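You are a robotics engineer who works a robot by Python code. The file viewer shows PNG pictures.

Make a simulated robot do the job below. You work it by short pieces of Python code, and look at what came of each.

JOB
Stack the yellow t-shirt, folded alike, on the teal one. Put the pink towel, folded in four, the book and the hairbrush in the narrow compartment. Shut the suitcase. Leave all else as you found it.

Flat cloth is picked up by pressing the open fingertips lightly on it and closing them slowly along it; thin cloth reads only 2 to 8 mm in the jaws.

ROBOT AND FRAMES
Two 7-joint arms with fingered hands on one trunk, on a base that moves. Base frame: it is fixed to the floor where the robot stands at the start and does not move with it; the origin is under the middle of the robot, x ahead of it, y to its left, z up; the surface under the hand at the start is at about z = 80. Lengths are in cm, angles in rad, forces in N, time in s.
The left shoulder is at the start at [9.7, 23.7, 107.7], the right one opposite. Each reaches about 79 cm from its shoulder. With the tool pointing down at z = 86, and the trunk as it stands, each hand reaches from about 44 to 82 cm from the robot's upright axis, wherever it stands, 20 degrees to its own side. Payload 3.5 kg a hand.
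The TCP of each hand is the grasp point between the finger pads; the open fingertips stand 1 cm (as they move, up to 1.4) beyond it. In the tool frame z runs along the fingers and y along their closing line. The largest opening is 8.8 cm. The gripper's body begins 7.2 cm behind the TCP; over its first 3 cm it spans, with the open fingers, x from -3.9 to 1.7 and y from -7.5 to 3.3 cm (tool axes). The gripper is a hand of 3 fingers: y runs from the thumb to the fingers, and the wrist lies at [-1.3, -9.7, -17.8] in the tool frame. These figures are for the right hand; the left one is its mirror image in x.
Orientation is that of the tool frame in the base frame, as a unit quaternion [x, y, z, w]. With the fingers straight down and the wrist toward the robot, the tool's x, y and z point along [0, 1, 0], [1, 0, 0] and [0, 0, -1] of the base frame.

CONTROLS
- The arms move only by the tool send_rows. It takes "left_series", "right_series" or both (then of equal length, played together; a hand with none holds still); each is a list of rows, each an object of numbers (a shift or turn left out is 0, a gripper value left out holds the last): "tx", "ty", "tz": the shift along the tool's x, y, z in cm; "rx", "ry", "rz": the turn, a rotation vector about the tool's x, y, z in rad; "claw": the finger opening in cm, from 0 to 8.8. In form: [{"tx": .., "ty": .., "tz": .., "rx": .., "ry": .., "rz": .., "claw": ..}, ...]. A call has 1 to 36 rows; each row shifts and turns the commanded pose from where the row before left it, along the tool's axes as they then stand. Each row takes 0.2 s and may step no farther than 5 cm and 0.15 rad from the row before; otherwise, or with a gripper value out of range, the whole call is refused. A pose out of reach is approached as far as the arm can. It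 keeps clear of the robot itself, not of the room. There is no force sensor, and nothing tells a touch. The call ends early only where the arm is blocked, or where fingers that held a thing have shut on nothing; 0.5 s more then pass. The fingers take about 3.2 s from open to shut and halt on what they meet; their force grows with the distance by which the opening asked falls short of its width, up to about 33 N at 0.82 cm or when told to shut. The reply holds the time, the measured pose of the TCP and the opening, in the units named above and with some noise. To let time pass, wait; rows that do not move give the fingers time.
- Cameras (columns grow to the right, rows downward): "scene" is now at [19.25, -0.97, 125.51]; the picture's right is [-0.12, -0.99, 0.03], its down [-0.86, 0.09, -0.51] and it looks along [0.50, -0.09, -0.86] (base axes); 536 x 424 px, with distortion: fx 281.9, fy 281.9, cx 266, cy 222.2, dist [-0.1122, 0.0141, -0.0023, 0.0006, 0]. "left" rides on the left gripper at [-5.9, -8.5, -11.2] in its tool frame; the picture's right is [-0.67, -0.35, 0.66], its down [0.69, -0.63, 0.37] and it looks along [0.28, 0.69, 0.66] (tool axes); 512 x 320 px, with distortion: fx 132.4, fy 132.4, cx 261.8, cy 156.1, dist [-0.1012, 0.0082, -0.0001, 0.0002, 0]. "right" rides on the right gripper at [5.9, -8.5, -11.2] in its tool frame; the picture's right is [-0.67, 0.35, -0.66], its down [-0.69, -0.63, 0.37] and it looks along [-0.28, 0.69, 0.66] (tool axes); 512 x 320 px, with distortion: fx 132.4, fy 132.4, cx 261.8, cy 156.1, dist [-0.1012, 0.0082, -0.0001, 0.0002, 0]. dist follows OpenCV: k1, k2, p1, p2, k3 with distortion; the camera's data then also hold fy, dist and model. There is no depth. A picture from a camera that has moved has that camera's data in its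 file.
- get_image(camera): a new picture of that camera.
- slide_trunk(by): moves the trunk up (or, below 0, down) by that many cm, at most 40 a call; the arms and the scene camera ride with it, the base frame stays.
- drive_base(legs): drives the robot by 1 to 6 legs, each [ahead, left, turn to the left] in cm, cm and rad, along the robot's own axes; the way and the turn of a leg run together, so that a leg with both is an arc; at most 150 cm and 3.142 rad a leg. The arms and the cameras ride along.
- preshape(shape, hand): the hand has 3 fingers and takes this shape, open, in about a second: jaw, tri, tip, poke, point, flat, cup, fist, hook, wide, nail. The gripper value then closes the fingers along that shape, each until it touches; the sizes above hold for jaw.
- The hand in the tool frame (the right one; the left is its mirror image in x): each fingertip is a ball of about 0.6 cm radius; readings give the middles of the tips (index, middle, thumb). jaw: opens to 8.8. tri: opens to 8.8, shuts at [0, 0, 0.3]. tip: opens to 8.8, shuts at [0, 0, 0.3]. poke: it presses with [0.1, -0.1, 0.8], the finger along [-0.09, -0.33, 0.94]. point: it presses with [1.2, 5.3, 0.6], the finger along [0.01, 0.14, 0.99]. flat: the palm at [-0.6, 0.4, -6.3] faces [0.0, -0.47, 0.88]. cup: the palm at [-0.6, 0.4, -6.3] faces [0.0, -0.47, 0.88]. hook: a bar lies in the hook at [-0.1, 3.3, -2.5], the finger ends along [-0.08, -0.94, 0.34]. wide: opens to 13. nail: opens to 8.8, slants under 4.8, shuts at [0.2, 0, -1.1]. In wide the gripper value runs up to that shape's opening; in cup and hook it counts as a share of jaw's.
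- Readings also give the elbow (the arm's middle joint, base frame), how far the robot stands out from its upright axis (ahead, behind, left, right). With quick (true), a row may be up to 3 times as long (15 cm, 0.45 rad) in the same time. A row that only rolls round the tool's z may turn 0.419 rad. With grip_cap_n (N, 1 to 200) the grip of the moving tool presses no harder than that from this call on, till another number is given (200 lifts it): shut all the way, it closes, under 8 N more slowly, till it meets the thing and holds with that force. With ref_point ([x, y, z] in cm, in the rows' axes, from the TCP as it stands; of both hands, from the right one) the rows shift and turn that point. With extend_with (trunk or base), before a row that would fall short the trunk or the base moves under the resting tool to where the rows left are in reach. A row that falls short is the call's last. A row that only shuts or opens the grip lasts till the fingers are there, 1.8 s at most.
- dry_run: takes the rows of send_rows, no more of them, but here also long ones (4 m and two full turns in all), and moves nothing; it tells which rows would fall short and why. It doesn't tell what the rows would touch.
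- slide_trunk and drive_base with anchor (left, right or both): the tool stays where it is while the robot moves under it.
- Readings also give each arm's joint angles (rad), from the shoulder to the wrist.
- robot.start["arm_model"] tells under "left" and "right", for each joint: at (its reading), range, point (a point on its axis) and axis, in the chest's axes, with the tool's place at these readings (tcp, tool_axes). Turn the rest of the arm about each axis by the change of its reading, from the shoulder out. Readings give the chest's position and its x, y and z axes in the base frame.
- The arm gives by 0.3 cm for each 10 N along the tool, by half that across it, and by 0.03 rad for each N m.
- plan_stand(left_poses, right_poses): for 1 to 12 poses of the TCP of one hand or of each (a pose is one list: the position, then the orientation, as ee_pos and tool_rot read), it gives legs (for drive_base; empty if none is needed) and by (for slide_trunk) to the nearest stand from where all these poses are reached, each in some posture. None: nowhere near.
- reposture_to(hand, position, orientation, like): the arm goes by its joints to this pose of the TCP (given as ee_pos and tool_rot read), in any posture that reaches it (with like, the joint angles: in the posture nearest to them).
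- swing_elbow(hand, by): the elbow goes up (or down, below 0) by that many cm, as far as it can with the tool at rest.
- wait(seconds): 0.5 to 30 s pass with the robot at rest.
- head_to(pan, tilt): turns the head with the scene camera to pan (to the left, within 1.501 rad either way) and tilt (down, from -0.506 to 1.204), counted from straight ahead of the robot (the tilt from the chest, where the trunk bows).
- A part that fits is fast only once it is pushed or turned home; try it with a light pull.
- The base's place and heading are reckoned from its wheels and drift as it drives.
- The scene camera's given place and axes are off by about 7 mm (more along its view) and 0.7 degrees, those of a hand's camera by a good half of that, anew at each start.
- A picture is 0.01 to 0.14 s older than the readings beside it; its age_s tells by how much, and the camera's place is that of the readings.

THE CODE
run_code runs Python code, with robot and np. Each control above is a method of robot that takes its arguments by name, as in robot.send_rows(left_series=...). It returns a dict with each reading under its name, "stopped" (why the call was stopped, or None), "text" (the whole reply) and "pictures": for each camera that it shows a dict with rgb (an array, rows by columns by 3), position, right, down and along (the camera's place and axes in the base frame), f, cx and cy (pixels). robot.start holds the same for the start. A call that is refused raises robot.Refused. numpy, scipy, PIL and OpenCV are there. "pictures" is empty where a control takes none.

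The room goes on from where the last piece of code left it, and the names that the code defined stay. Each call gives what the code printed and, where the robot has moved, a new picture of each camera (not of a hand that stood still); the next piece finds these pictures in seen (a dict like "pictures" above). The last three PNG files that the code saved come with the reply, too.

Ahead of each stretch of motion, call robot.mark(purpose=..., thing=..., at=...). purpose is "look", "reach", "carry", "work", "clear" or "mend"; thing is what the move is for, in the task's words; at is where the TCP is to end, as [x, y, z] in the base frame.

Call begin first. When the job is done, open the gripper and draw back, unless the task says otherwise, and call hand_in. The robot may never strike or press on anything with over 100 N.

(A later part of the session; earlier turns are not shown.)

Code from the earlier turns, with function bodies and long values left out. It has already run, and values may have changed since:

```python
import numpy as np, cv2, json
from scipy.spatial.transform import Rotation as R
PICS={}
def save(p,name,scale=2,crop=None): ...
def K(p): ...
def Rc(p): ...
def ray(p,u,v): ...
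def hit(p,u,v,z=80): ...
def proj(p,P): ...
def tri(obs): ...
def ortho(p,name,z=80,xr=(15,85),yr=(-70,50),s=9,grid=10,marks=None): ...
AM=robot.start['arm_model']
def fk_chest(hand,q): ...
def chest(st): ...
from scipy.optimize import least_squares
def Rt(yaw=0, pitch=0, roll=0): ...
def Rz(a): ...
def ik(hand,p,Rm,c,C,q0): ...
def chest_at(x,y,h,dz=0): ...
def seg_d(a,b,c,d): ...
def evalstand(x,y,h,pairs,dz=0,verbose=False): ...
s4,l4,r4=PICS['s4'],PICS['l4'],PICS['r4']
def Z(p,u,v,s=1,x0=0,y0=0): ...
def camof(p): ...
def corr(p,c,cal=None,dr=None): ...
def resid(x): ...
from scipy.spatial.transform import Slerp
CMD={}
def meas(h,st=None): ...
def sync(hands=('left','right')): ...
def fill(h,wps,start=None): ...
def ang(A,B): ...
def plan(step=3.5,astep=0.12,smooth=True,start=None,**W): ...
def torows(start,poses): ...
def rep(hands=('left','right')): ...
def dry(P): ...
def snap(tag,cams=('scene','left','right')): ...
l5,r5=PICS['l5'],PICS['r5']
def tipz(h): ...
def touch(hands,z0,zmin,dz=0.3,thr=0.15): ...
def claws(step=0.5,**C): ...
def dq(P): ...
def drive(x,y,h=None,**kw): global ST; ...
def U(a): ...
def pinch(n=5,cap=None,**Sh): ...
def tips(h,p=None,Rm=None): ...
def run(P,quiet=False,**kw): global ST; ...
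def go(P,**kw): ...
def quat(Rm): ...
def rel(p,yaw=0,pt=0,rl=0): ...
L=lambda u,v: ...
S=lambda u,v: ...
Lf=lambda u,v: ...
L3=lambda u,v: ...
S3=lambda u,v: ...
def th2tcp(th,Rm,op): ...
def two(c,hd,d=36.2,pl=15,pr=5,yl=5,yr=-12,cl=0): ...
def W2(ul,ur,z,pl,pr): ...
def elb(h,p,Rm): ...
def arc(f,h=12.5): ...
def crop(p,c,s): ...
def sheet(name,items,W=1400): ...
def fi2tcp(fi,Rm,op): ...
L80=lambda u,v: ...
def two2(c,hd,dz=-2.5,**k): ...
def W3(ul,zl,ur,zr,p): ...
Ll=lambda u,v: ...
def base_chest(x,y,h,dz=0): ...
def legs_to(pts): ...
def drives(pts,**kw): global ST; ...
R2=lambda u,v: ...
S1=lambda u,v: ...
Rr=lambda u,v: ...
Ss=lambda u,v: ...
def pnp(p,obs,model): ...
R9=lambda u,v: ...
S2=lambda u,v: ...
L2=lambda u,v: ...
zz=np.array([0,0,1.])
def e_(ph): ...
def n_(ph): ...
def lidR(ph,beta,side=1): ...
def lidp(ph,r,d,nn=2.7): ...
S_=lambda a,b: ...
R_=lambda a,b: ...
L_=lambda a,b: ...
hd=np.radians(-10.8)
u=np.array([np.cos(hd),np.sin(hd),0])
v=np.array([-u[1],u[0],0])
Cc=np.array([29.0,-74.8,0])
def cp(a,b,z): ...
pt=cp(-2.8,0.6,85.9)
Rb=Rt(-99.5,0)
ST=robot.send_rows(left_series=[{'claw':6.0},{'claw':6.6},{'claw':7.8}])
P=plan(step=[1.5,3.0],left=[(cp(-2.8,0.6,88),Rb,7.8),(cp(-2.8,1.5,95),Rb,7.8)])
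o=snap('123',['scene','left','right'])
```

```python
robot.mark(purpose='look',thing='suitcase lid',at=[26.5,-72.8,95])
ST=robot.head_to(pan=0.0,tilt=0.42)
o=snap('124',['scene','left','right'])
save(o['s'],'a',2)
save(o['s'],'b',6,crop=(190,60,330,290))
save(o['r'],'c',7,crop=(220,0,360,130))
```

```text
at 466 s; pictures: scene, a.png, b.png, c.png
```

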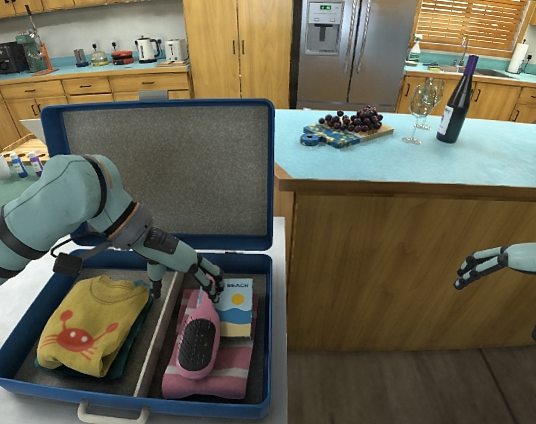

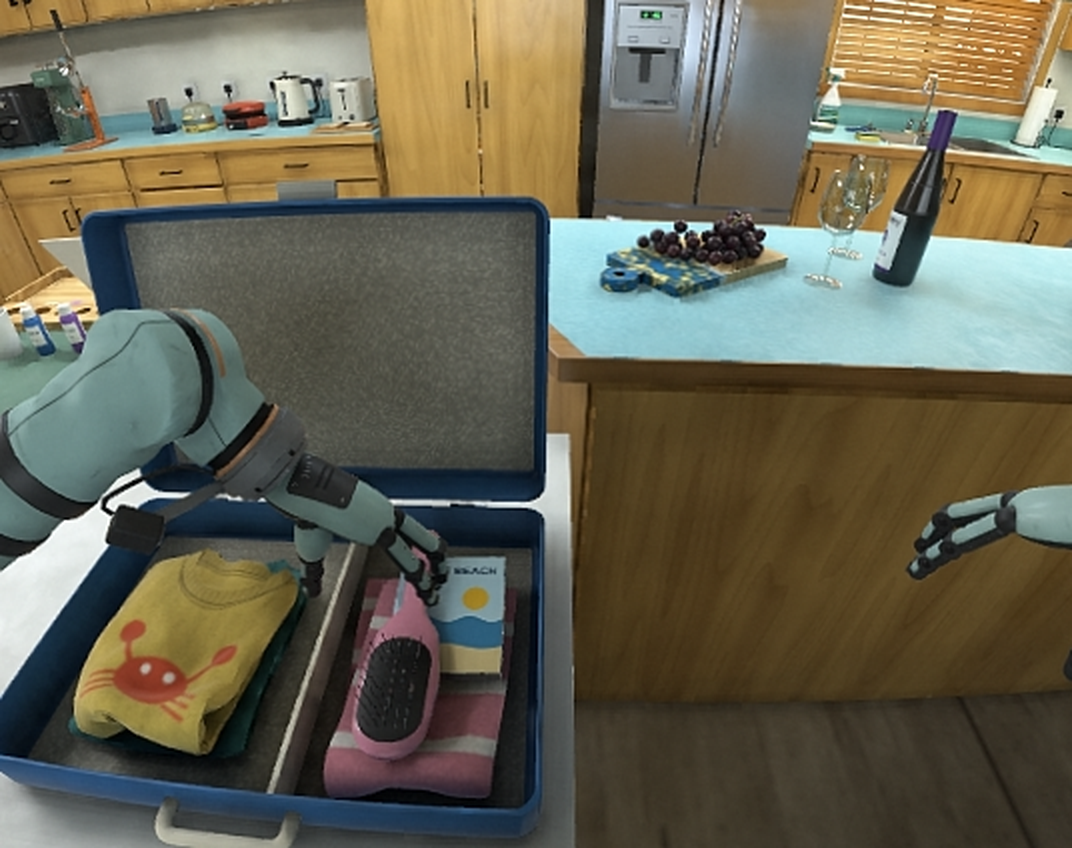

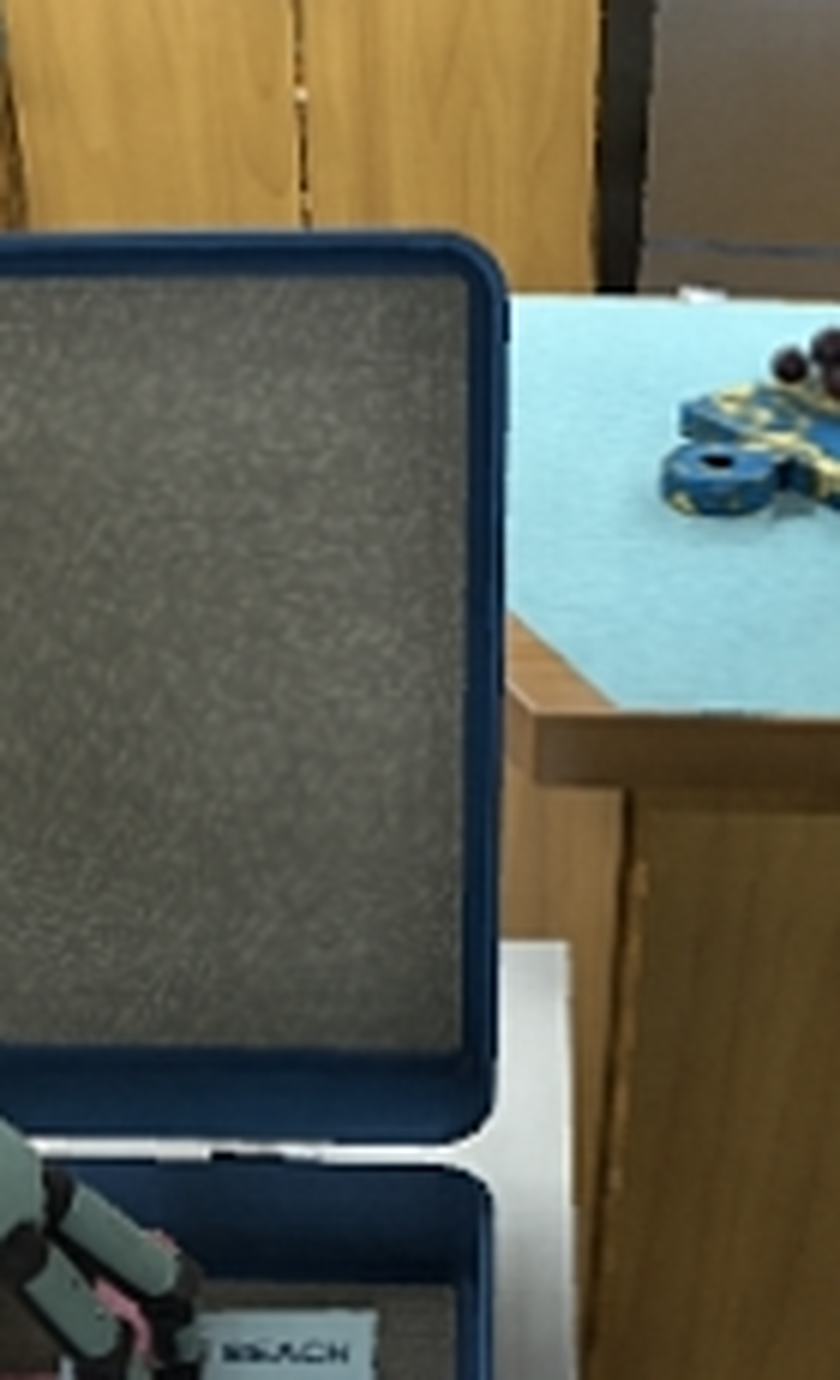

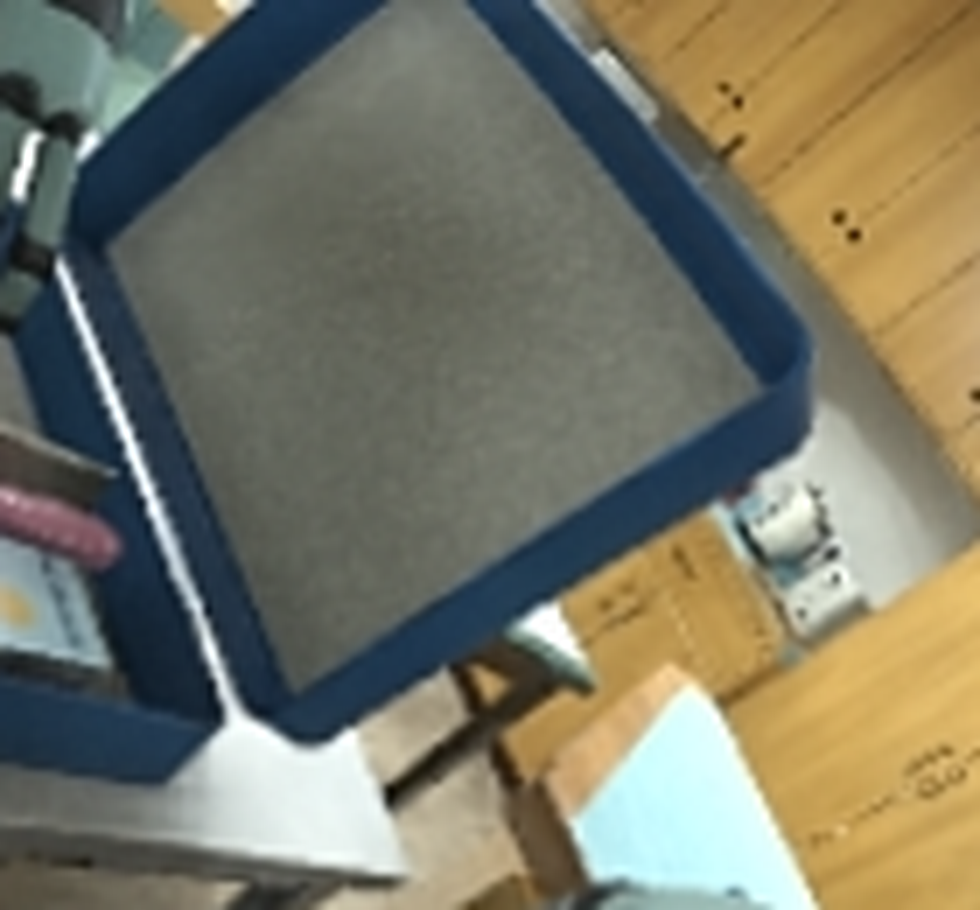

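```python
save(o['s'],'a',14,crop=(120,75,190,120))
save(o['r'],'b',16,crop=(285,0,340,45))
save(o['s'],'c',8,crop=(20,85,120,180))
```

```text
at 466 s; pictures: a.png, b.png, c.png
```

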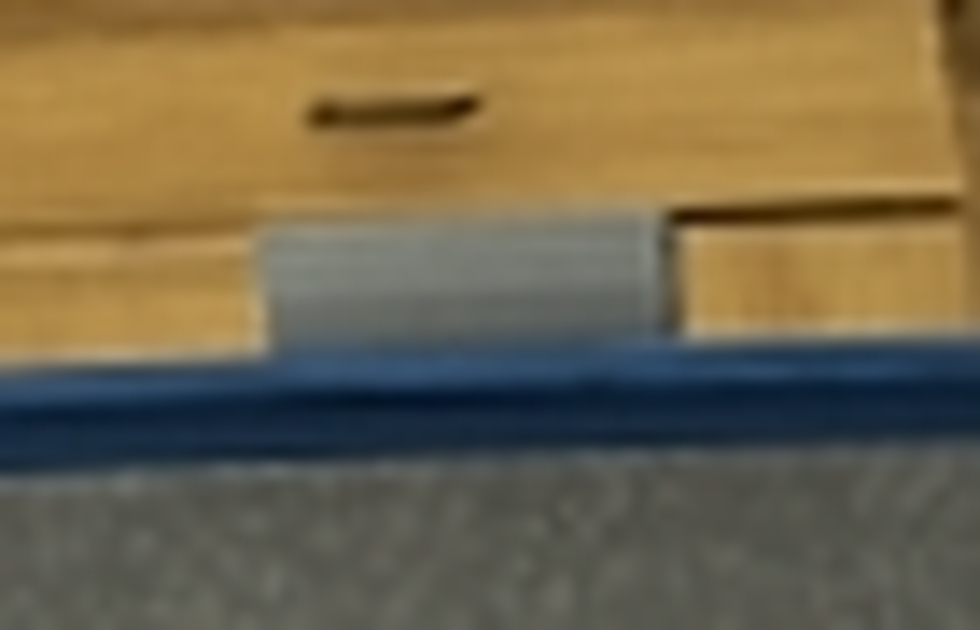

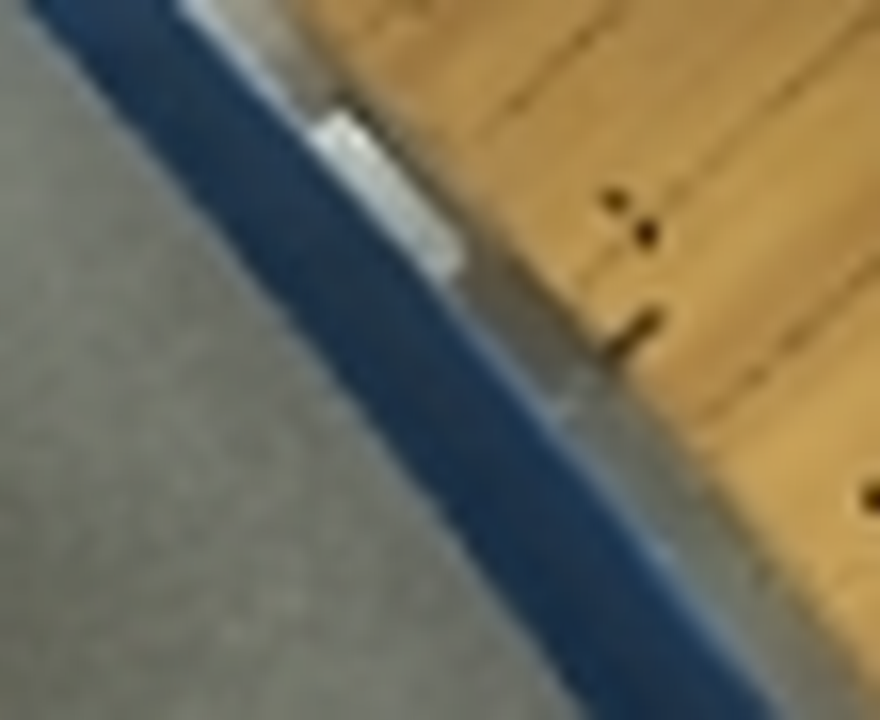

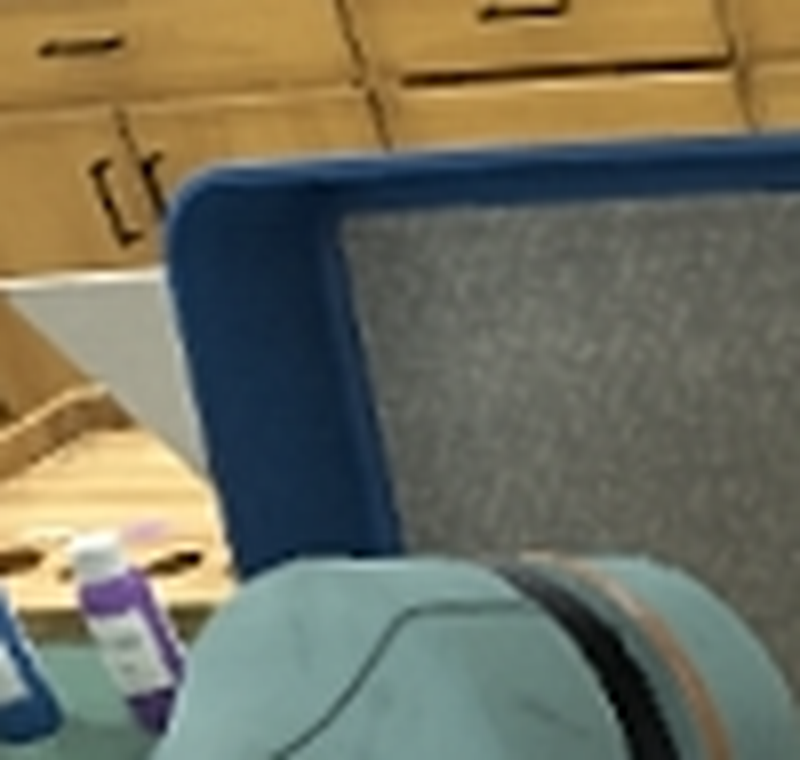

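```python
print('tab TL',tri([Z(o['s'],255,228,14,120,75),Z(o['r'],345,108,16,285,0)]))
print('tab TR',tri([Z(o['s'],660,208,14,120,75),Z(o['r'],463,250,16,285,0)]))
S_=lambda a,b:Z(o['s'],a,b,6,190,60);R_=lambda a,b:Z(o['r'],a,b,7,220,0)
print('lining BL',tri([Z(o['s'],152,460,2,0,0),R_(106,247)]))
print('lid top right corner rim',tri([S_(493,250),R_(808,352)]))
print('hinge gap right',tri([S_(470,1152),R_(232,715)]))
for k in 'slr': print(k,np.round(o[k]['position'],1))
# project a lid model
def lidmodel(H,hd,ph,L=30.5,W=45.5,D=5.4):
    uu=np.array([np.cos(hd),np.sin(hd),0]);vv=np.array([-uu[1],uu[0],0]);a=np.radians(ph)
    e=-uu*np.cos(a)+zz*np.sin(a);n=uu*np.sin(a)+zz*np.cos(a)
    f=lambda r,d,nn:H+r*e+d*vv+nn*n
    segs=[]
    for nn in (0,D):
        c=[f(0,0,nn),f(L,0,nn),f(L,W,nn),f(0,W,nn)]
        segs+=[(c[i],c[(i+1)%4]) for i in range(4)]
    segs+=[(f(r,d,0),f(r,d,D)) for r in (0,L) for d in (0,W)]
    return segs
from PIL import Image,ImageDraw
def overlay(pic,name,segs,sc,crop,col=(255,0,0)):
    im=Image.fromarray(np.array(pic['rgb']).astype(np.uint8)).crop(crop);im=im.resize((im.width*sc,im.height*sc),Image.BICUBIC);d=ImageDraw.Draw(im)
    for a,b in segs:
        pts=[proj(pic,a+(b-a)*t)[0] for t in np.linspace(0,1,15)]
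        d.line([((p[0]+.5-crop[0])*sc,(p[1]+.5-crop[1])*sc) for p in pts],fill=col,width=1)
    im.save(name+'.png')
segs=lidmodel(np.array([42.6,-88.0,87.2]),np.radians(-10.5),109)
overlay(o['s'],'a',segs,4,(20,70,300,300))
overlay(o['r'],'b',segs,7,(220,0,360,130))
```

```text
tab TL (array([ 57.99374007, -65.27002152, 117.22825947]), [0.5, 0.2])
tab TR (array([ 57.2901109 , -70.88502067, 117.19124519]), [0.3, 0.2])
lining BL (array([ 61.37179663, -39.12929083,  83.65876613]), [0.8, 0.4])
lid top right corner rim (array([ 49.67261482, -89.80936456, 115.73753063]), [0.1, 0.0])
hinge gap right (array([ 41.94564618, -87.90300396,  86.44284684]), [0.9, 0.5])
s [ -1.4 -80.3 129. ]
l [ 22.2 -63.2 106.3]
r [   2.  -109.4  113. ]
at 466 s; pictures: a.png, b.png
```

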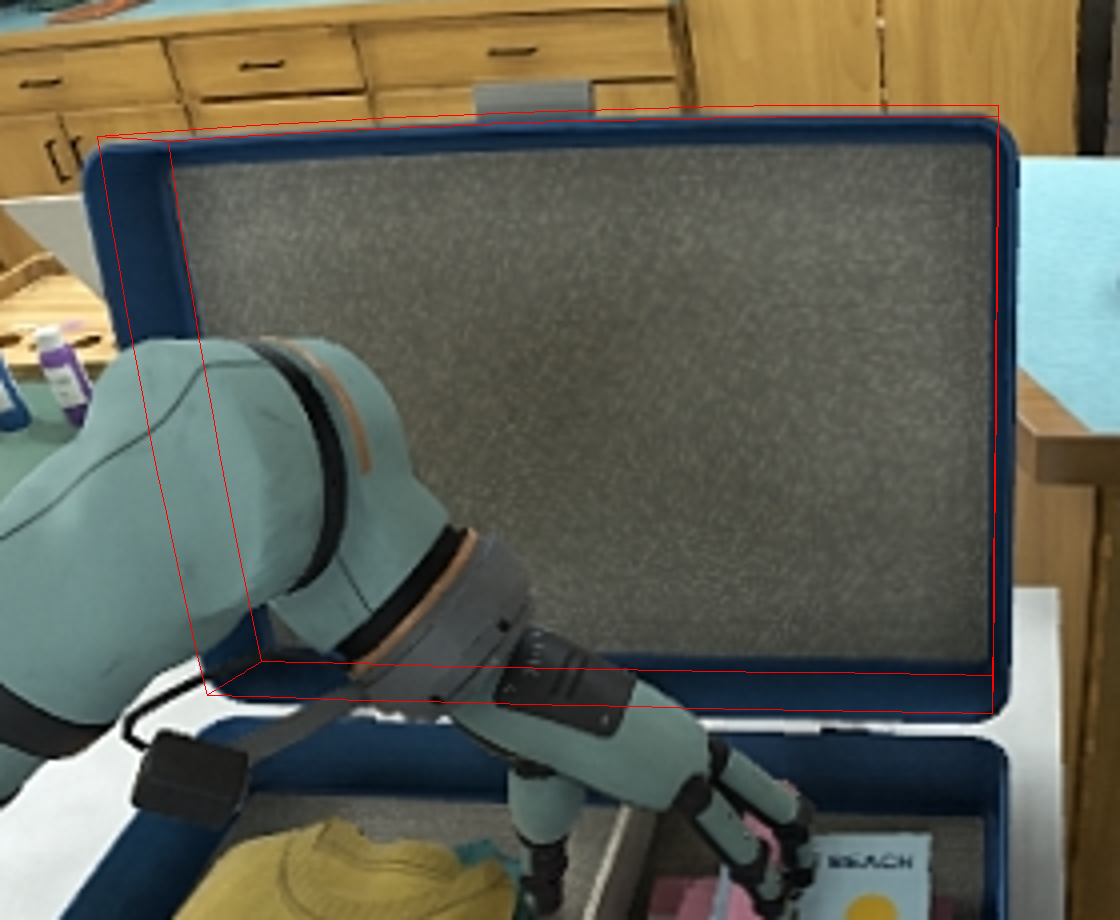

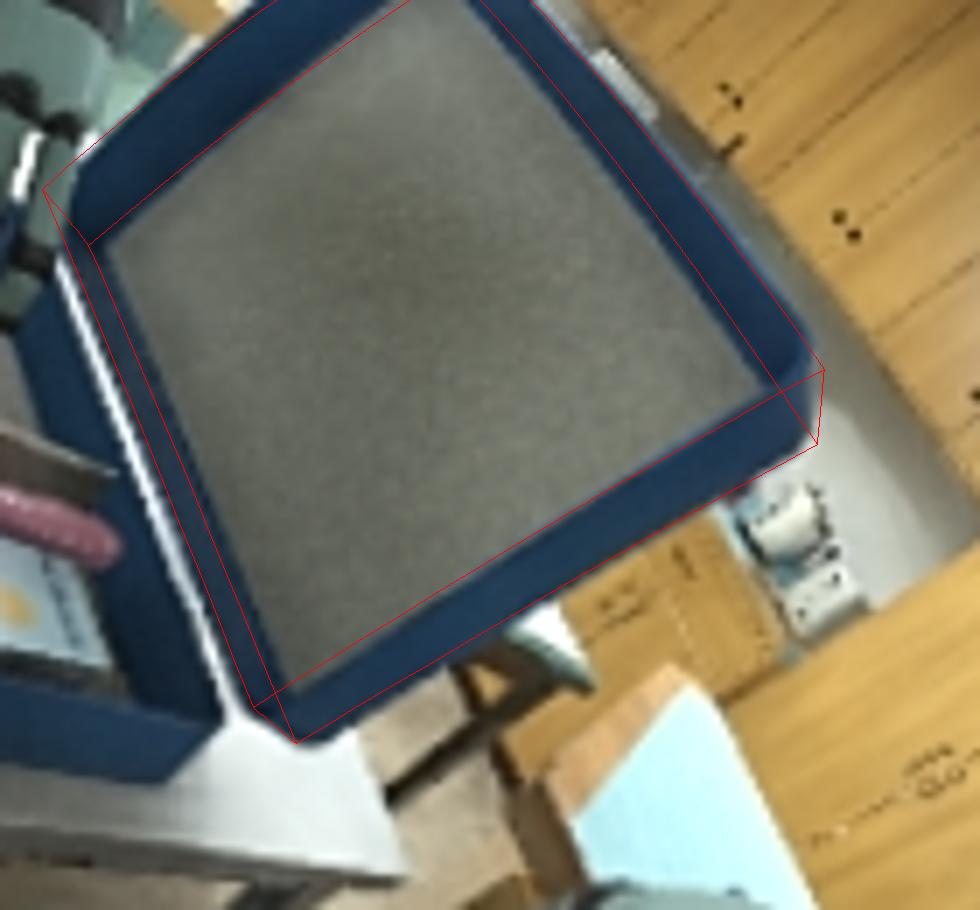

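```python
Hh=np.array([42.3,-88.5,86.9]);hd=np.radians(-10.5);uu=np.array([np.cos(hd),np.sin(hd),0]);vv=np.array([-uu[1],uu[0],0])
def lidR(ph,beta=0,gam=0):
    n=n_(ph);e=e_(ph);b=np.radians(beta);g=np.radians(gam)
    z0=vv*np.cos(b)-e*np.sin(b)
    z=z0*np.cos(g)-n*np.sin(g);y=n*np.cos(g)+z0*np.sin(g)
    return np.array([np.cross(y,z),y,z]).T
def lidp(ph,r,d,nn): return Hh+r*e_(ph)+nn*n_(ph)+d*vv
def bythumb(pt,Rm,op): return pt-Rm@np.array([0,-(op/2+0.6),0.15])
q0=np.array(ST['right_joint angles']);lo,hi=np.array(AM['right']['range']).T
b=ST['robot x, y, heading']
for dz in (0,8):
  c,C=base_chest(*b,dz=dz)
  for (lag,beta,gam) in [(0,0,25),(20,0,25),(0,20,25),(15,15,30),(0,30,35)]:
    q=q0.copy();s=''
    for ph in [107,90,70,50,30,15,2]:
        f=(107-ph)/105
        Rm=lidR(ph+lag*f,beta*f,gam*f);p=bythumb(lidp(ph,26,2.2,-0.7),Rm,8)
        q,err,pts=ik('right',p,Rm,c,C,q)
        s+=' |%.1f %s m%.1f'%(err,np.round(pts[3]).astype(int).tolist(),np.min(np.minimum(q-lo,hi-q)))
    print(dz,lag,beta,gam,s)
```

```text
0 0 0 25  |0.0 [13, -105, 104] m0.6 |0.0 [11, -108, 97] m0.7 |0.0 [7, -108, 90] m0.7 |0.0 [3, -107, 85] m0.6 |0.0 [-3, -105, 81] m0.5 |0.0 [-8, -104, 79] m0.5 |0.0 [-11, -103, 78] m0.5
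0 20 0 25  |0.0 [13, -105, 104] m0.6 |0.0 [11, -108, 97] m0.7 |0.0 [7, -109, 91] m0.7 |0.0 [2, -108, 85] m0.6 |0.0 [-3, -107, 81] m0.5 |0.0 [-7, -105, 79] m0.5 |0.0 [-10, -104, 78] m0.5
0 0 20 25  |0.0 [13, -105, 104] m0.6 |0.0 [11, -108, 97] m0.7 |0.0 [8, -110, 92] m0.7 |0.0 [3, -110, 87] m0.5 |0.0 [-3, -111, 82] m0.3 |0.0 [-9, -111, 79] m0.3 |0.0 [-15, -109, 78] m0.3
0 15 15 30  |0.0 [13, -105, 104] m0.6 |0.0 [11, -108, 97] m0.7 |0.0 [8, -110, 92] m0.7 |0.0 [4, -110, 87] m0.6 |0.0 [-2, -110, 83] m0.4 |0.0 [-7, -110, 80] m0.4 |0.0 [-11, -109, 79] m0.4
0 0 30 35  |0.0 [13, -105, 104] m0.6 |0.0 [11, -108, 98] m0.7 |0.0 [8, -110, 93] m0.8 |0.0 [5, -112, 89] m0.6 |0.0 [-1, -112, 84] m0.3 |0.0 [-7, -112, 81] m0.2 |0.0 [-12, -112, 79] m0.2
8 0 0 25  |0.0 [13, -105, 108] m0.6 |0.0 [9, -107, 100] m0.6 |0.0 [4, -107, 94] m0.6 |0.0 [-2, -105, 90] m0.5 |0.0 [-7, -103, 87] m0.4 |0.0 [-11, -102, 86] m0.4 |0.0 [-13, -101, 85] m0.4
8 20 0 25  |0.0 [13, -105, 108] m0.6 |0.0 [9, -107, 100] m0.6 |0.0 [4, -107, 94] m0.6 |0.0 [-2, -106, 90] m0.6 |0.0 [-8, -104, 87] m0.5 |0.0 [-11, -103, 86] m0.4 |0.0 [-12, -102, 85] m0.4
8 0 20 25  |0.0 [13, -105, 108] m0.6 |0.0 [9, -107, 101] m0.7 |0.0 [4, -108, 95] m0.7 |0.0 [-1, -109, 91] m0.6 |0.0 [-9, -107, 87] m0.4 |0.0 [-15, -105, 85] m0.4 |0.0 [-19, -102, 85] m0.4
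8 15 15 30  |0.0 [13, -105, 108] m0.6 |0.0 [9, -107, 101] m0.7 |0.0 [5, -109, 96] m0.7 |0.0 [-1, -109, 91] m0.6 |0.0 [-7, -108, 88] m0.5 |0.0 [-12, -107, 86] m0.5 |0.0 [-15, -105, 85] m0.5
8 0 30 35  |0.0 [13, -105, 108] m0.6 |0.0 [9, -107, 102] m0.7 |0.0 [5, -109, 97] m0.7 |0.0 [0, -110, 92] m0.6 |0.0 [-7, -110, 88] m0.4 |0.0 [-13, -110, 87] m0.3 |0.0 [-16, -111, 87] m0.4
at 466 s; pictures: none, as the robot has not moved
```

```python
R0l=lidR(109,0,0)
pre=lidp(109,25.5,-5.5,2.7);print(pre)
pl,Rl=rel([41,55,99],-35)
print(pl)
midR=Slerp([0,1],R.from_matrix([CMD['right'][1],R0l]))([0.65]).as_matrix()[0]
midL=Slerp([0,1],R.from_matrix([CMD['left'][1],Rl]))([0.5]).as_matrix()[0]
P=plan(step=3.5,astep=0.12,right=[(np.array([38,-104,108.]),midR,8.8),(pre,R0l,8.8)],left=[(np.array([26,-50,99.]),midL,7.8),(pl,Rl,7.8)])
print(len(P['right']),dq(P))
W=list(P['right'][::4])+[P['right'][-1],(lidp(109,25.5,2.2,2.7),R0l,8.8)]
for ph in [100,90,75,60,45,30,15,2]:
    f=(107-ph)/105;Rm=lidR(ph+15*f,10*f,28*f);W.append((bythumb(lidp(ph,25.5,2.2,-0.7),Rm,8),Rm,8))
r=robot.dry_run(right_series=torows(CMD['right'],W));print(r['text'][:700])
```

```text
[ 51.9708266  -95.88604823 110.13168966]
[ 27.65936391 -29.63998073  99.        ]
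16 every row is in reach
every row is in reach
right fingertips at the last pose, as now bent (base frame): [[21.1, -77.6, 95.0], [22.4, -77.9, 94.6], [17.4, -81.7, 86.8]]
at 468 s; pictures: scene
```

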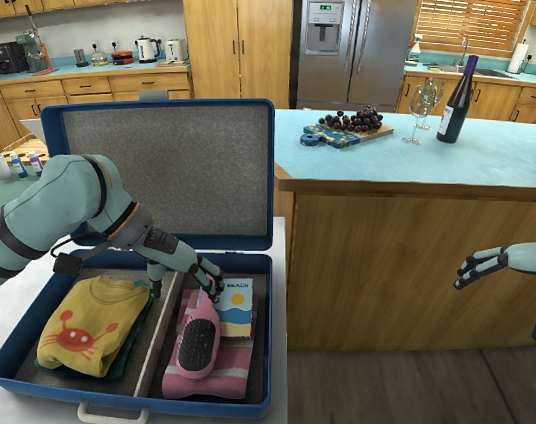

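```python
robot.mark(purpose='reach',thing='suitcase lid',at=[52.0,-95.9,110.1])
ok=go(P,grip_cap_n=200)
o=snap('125',['scene','left','right'])
save(o['s'],'a',2)
save(o['l'],'b',2)
save(o['r'],'c',2)
```

```text
right [ 51.93 -95.56 110.15] dev [-0.04  0.33  0.02] ang 0.005 open 8.05 elbow [12.2, -109.1, 101.9]
left [ 27.76 -29.37  98.92] dev [ 0.1   0.27 -0.08] ang 0.004 open 7.82 elbow [-5.2, -24.6, 106.3]
at 473 s; pictures: scene, right, left, a.png, b.png, c.png
```

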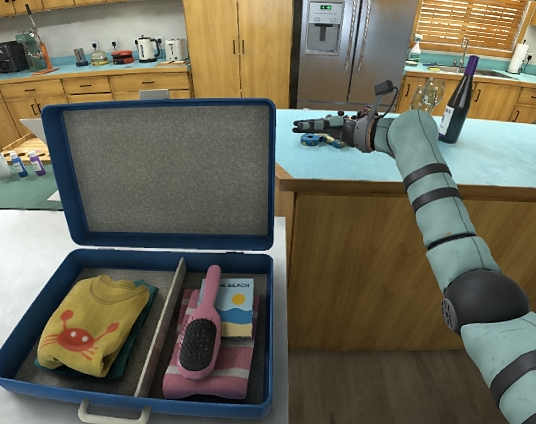

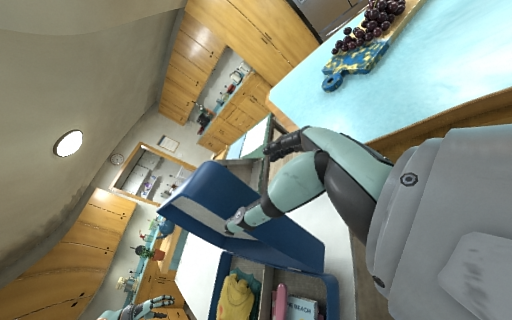

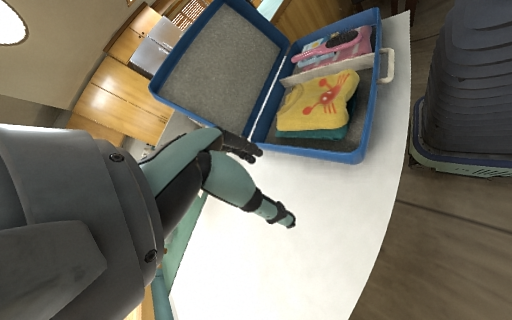

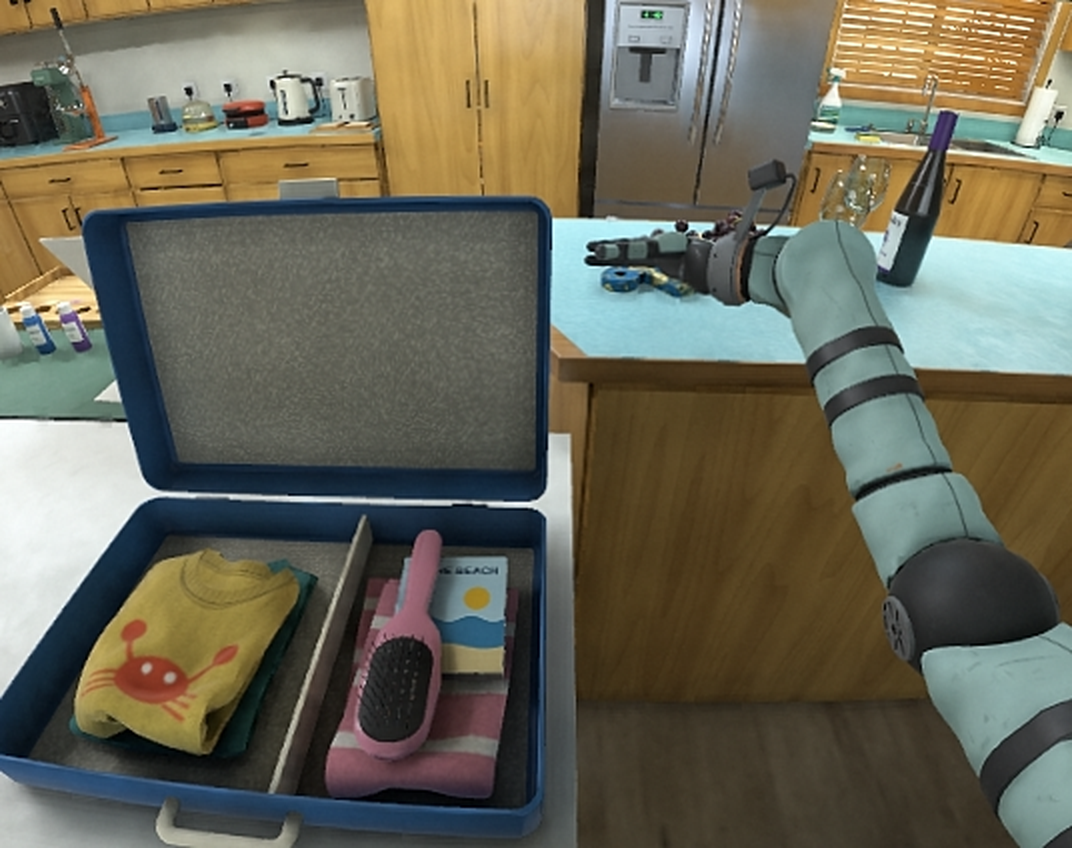

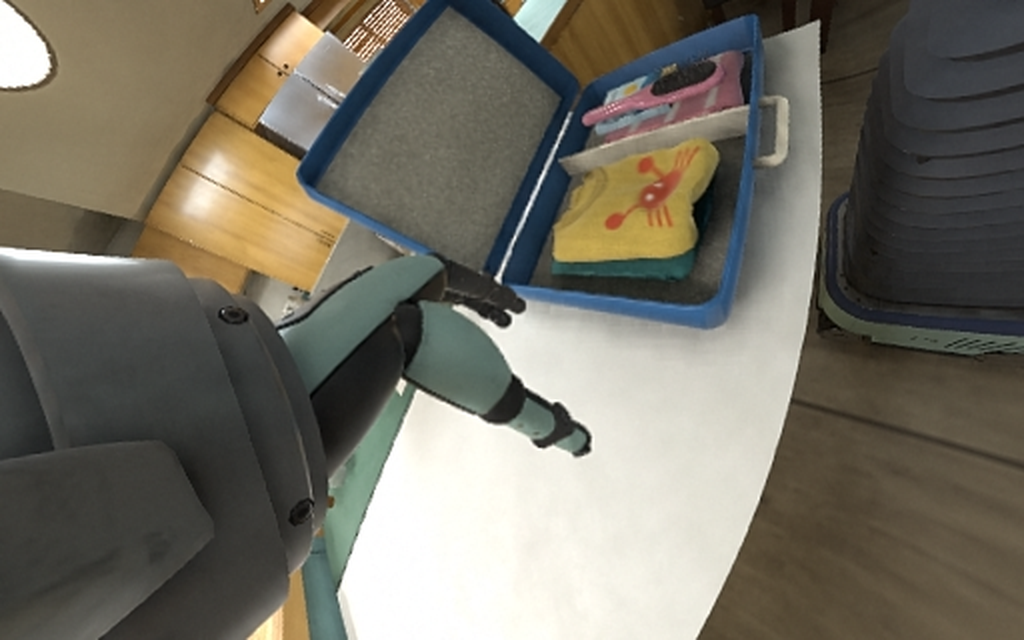

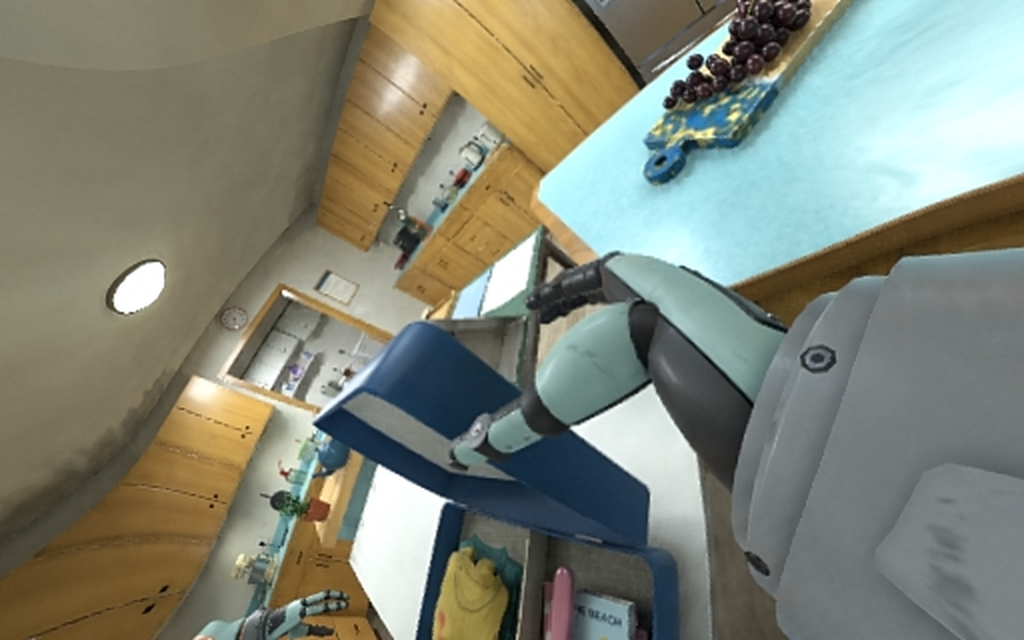

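```python
segs=lidmodel(Hh+[0.3,0,0.2],hd,109,L=30.2,W=46.5)
overlay(o['r'],'a',segs,5,(150,140,350,320))
overlay(o['l'],'b',segs,4,(140,0,410,170))
save(o['s'],'c',5,crop=(20,250,280,424))
```

```text
at 473 s; pictures: a.png, b.png, c.png
```

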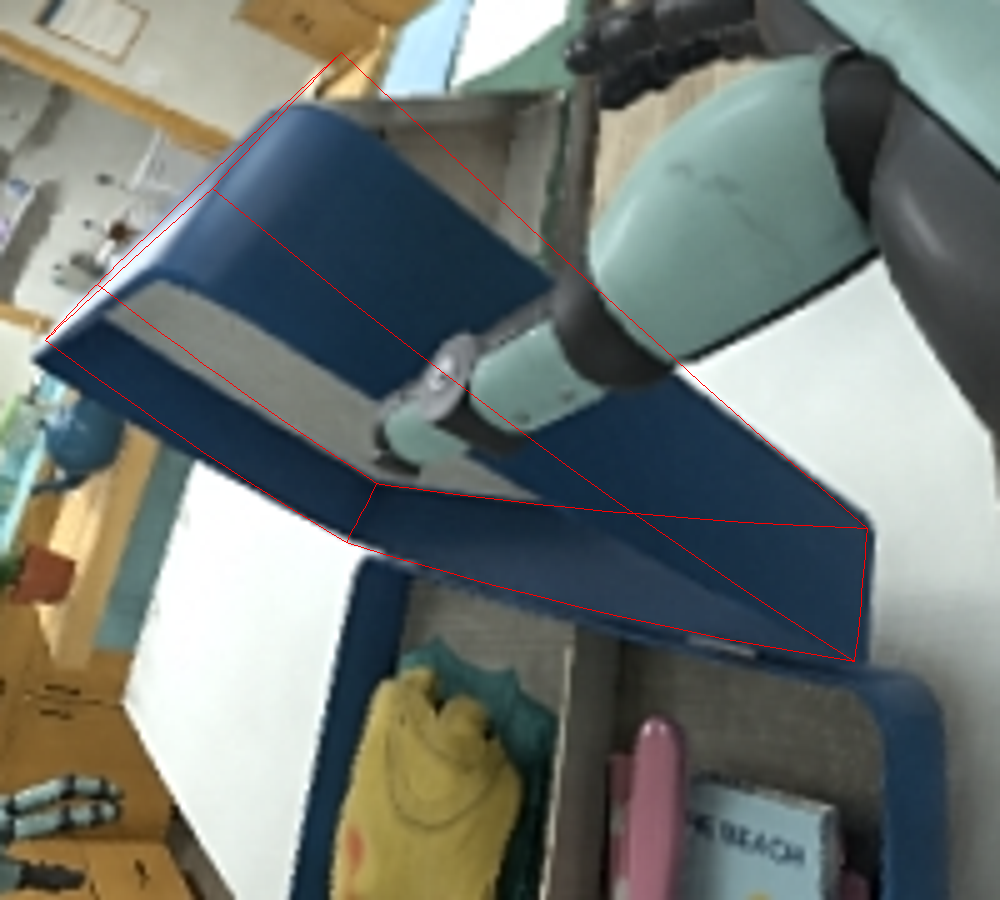

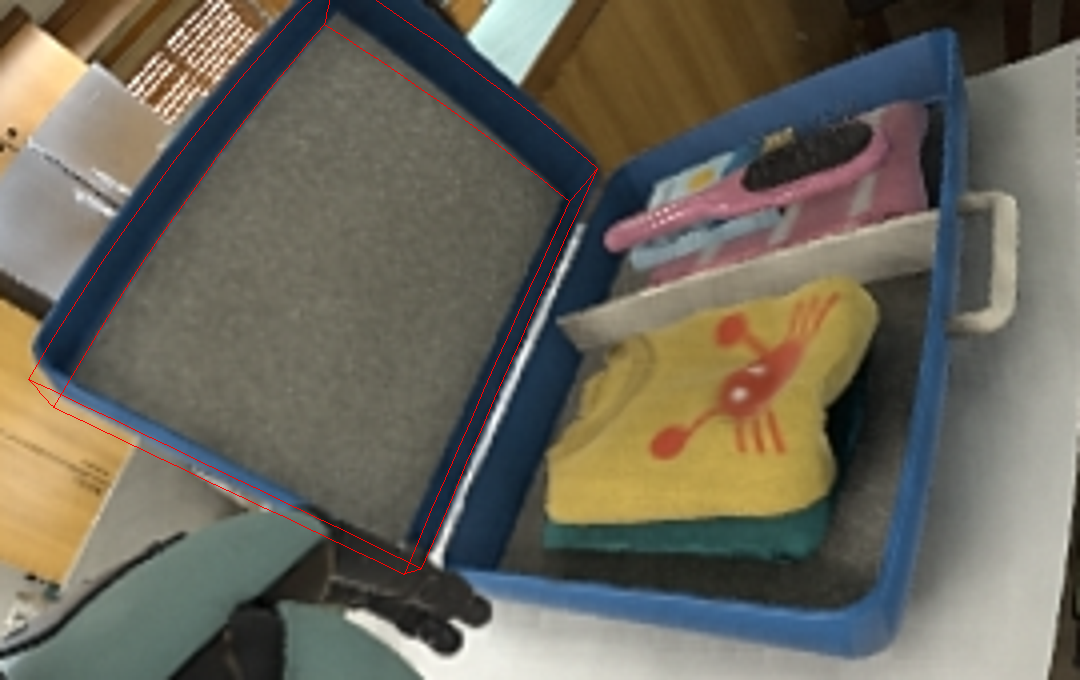

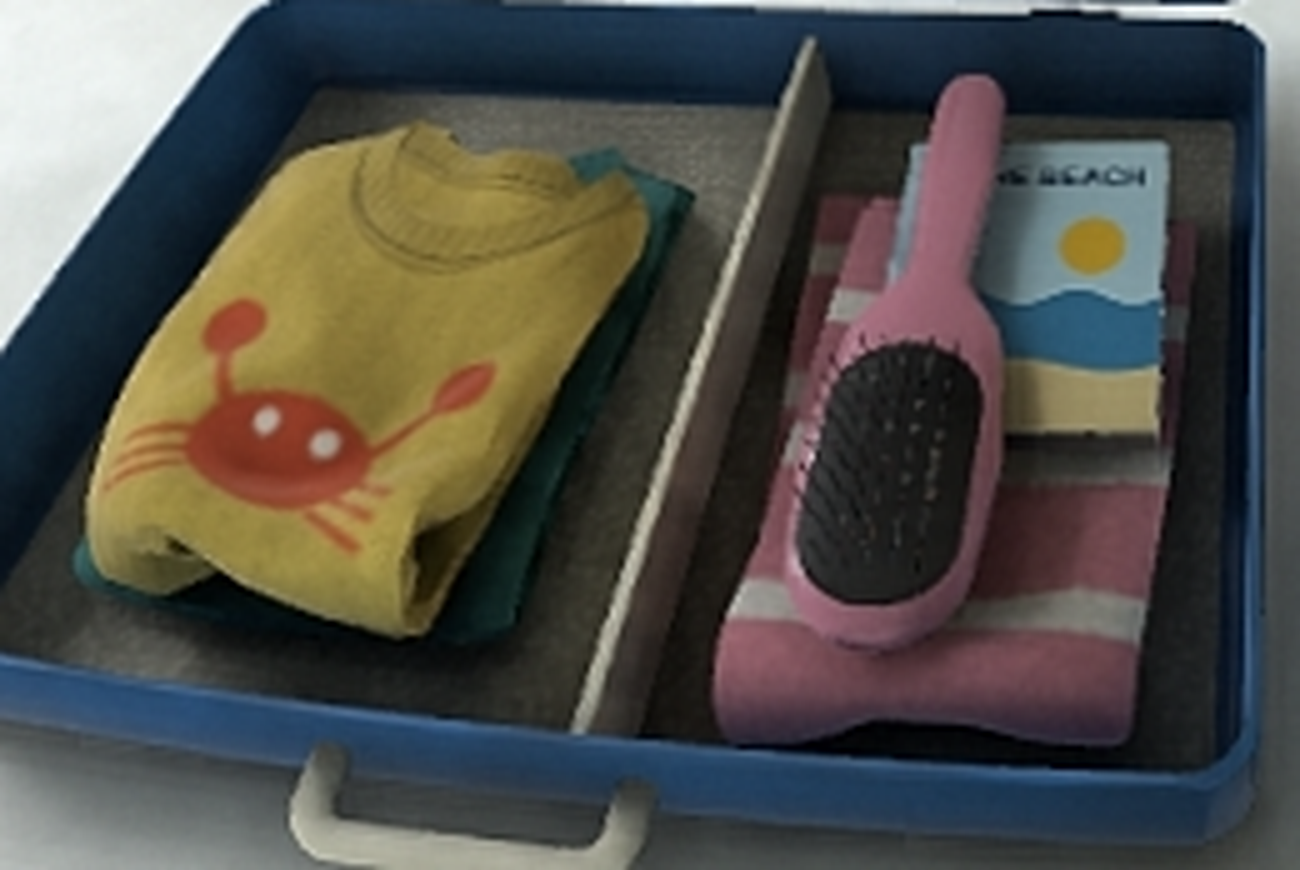

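```python
r5=PICS['s125']['r'];r4=PICS['s124']['r'];s5=PICS['s125']['s'];l5=PICS['s125']['l']
rim=[Z(r5,a,b,5,150,140) for a,b in [(210,298),(300,345),(380,395),(540,497),(650,560),(790,635)]]+[Z(r4,a,b,7,220,0) for a,b in [(300,692),(450,592),(600,492),(750,398)]]
back=[Z(r5,a,b,5,150,140) for a,b in [(400,160),(480,222),(550,278),(700,380),(790,450),(865,515)]]+[Z(r4,a,b,7,220,0) for a,b in [(340,735),(480,648),(620,560),(780,455)]]
def ldist(ob,P0,e):
    p,a,b=ob;d=ray(p,a,b);n=np.cross(d,e);n/=np.linalg.norm(n);return n@(P0-np.array(p['position']))
def res(x):
    H=Hh+x[0]*uu+x[1]*vv;ph=x[2];D=x[3]
    return [ldist(ob,H+0.35*vv,e_(ph)) for ob in rim]+[ldist(ob,H+D*n_(ph),e_(ph)) for ob in back]
s=least_squares(res,[0,0,107,5.4]);print(s.x.round(2),np.round(s.fun,2))
S_=lambda a,b:Z(s5,a,b,5,20,250);L_=lambda a,b:Z(l5,a,b,4,140,0)
print('crab eye L',tri([S_(265,420),L_(738,394)]))
print('crab eye R',tri([S_(325,443),L_(761,367)]))
print('crab leg R',tri([S_(355,548),L_(836,294)]))
print('brush tip',tri([S_(970,92),L_(615,240),Z(r5,660,735,5,150,140)]))
print('hinge R',tri([Z(s5,495,503,2,0,0),Z(r5,722,648,5,150,140)]))
```

```text
Traceback (most recent call last):
  File "code206", line 1, in <module>
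    r5=PICS['s125']['r'];r4=PICS['s124']['r'];s5=PICS['s125']['s'];l5=PICS['s125']['l']
       ~~~~~~~~~~~~^^^^^
KeyError: 'r'
at 473 s; pictures: none, as the robot has not moved
```

```python
r5=PICS['r125'];r4=PICS['r124'];s5=PICS['s125'];l5=PICS['l125']
rim=[Z(r5,a,b,5,150,140) for a,b in [(210,298),(300,345),(380,395),(540,497),(650,560),(790,635)]]+[Z(r4,a,b,7,220,0) for a,b in [(300,692),(450,592),(600,492),(750,398)]]
back=[Z(r5,a,b,5,150,140) for a,b in [(400,160),(480,222),(550,278),(700,380),(790,450),(865,515)]]+[Z(r4,a,b,7,220,0) for a,b in [(340,735),(480,648),(620,560),(780,455)]]
def ldist(ob,P0,e):
    p,a,b=ob;d=ray(p,a,b);n=np.cross(d,e);n/=np.linalg.norm(n);return n@(P0-np.array(p['position']))
def res(x):
    H=Hh+x[0]*uu+x[1]*vv;ph=x[2];D=x[3]
    return [ldist(ob,H+0.35*vv,e_(ph)) for ob in rim]+[ldist(ob,H+D*n_(ph),e_(ph)) for ob in back]
s=least_squares(res,[0,0,107,5.4]);print(s.x.round(2),np.round(s.fun,2))
S_=lambda a,b:Z(s5,a,b,5,20,250);L_=lambda a,b:Z(l5,a,b,4,140,0)
print('crab eye L',tri([S_(265,420),L_(738,394)]))
print('crab eye R',tri([S_(325,443),L_(761,367)]))
print('crab leg R',tri([S_(355,548),L_(836,294)]))
print('brush tip',tri([S_(970,92),L_(615,240),Z(r5,660,735,5,150,140)]))
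print('hinge R',tri([Z(s5,495,503,2,0,0),Z(r5,722,648,5,150,140)]))
```

```text
[  0.38  -0.34 104.92   5.64] [ 0.07 -0.13 -0.13  0.03  0.11  0.25 -0.11 -0.15 -0.06 -0.04  0.04  0.01
  0.05 -0.29 -0.23  0.12  0.08 -0.02  0.03  0.4 ]
crab eye L (array([ 26.9836759 , -51.41212839,  86.56046008]), [0.3, 0.2])
crab eye R (array([ 26.04645319, -53.58030933,  86.07096877]), [1.1, 0.8])
crab leg R (array([ 21.60048606, -56.25293683,  87.07741526]), [0.7, 0.5])
brush tip (array([ 39.72260187, -76.13332392,  85.54503328]), [1.4, 0.3, 0.9])
hinge R (array([ 43.0163358 , -82.84172947,  87.28175563]), [3.5, 3.6])
at 473 s; pictures: none, as the robot has not moved
```

```python
Hh=Hh+0.38*uu-0.34*vv;print(Hh)
R1=lidR(105)
robot.mark(purpose='reach',thing='suitcase lid',at=[float(x) for x in lidp(105,25.5,2.2,2.8).round(1)])
P=plan(step=1.8,right=[(lidp(105,25.5,-2.5,2.8),R1,8.8),(lidp(105,25.5,2.2,2.8),R1,8.8)])
ok=go(P)
print(ST['right_fingertips'])
o=snap('126',['scene','right'])
save(o['s'],'a',5,crop=(210,70,400,200))
save(o['r'],'b',4,crop=(130,80,390,320))
```

```text
[ 42.61167679 -88.90355617  86.9       ]
right [ 52.14 -88.19 110.81] dev [-0.02  0.25  0.  ] ang 0.009 open 8.05 elbow [12.7, -105.8, 101.0]
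[[0.52, 4.88, 0.23], [-0.91, 5.01, 0.35], [0.09, -5.01, 0.08]]
at 476 s; pictures: scene, right, a.png, b.png
```

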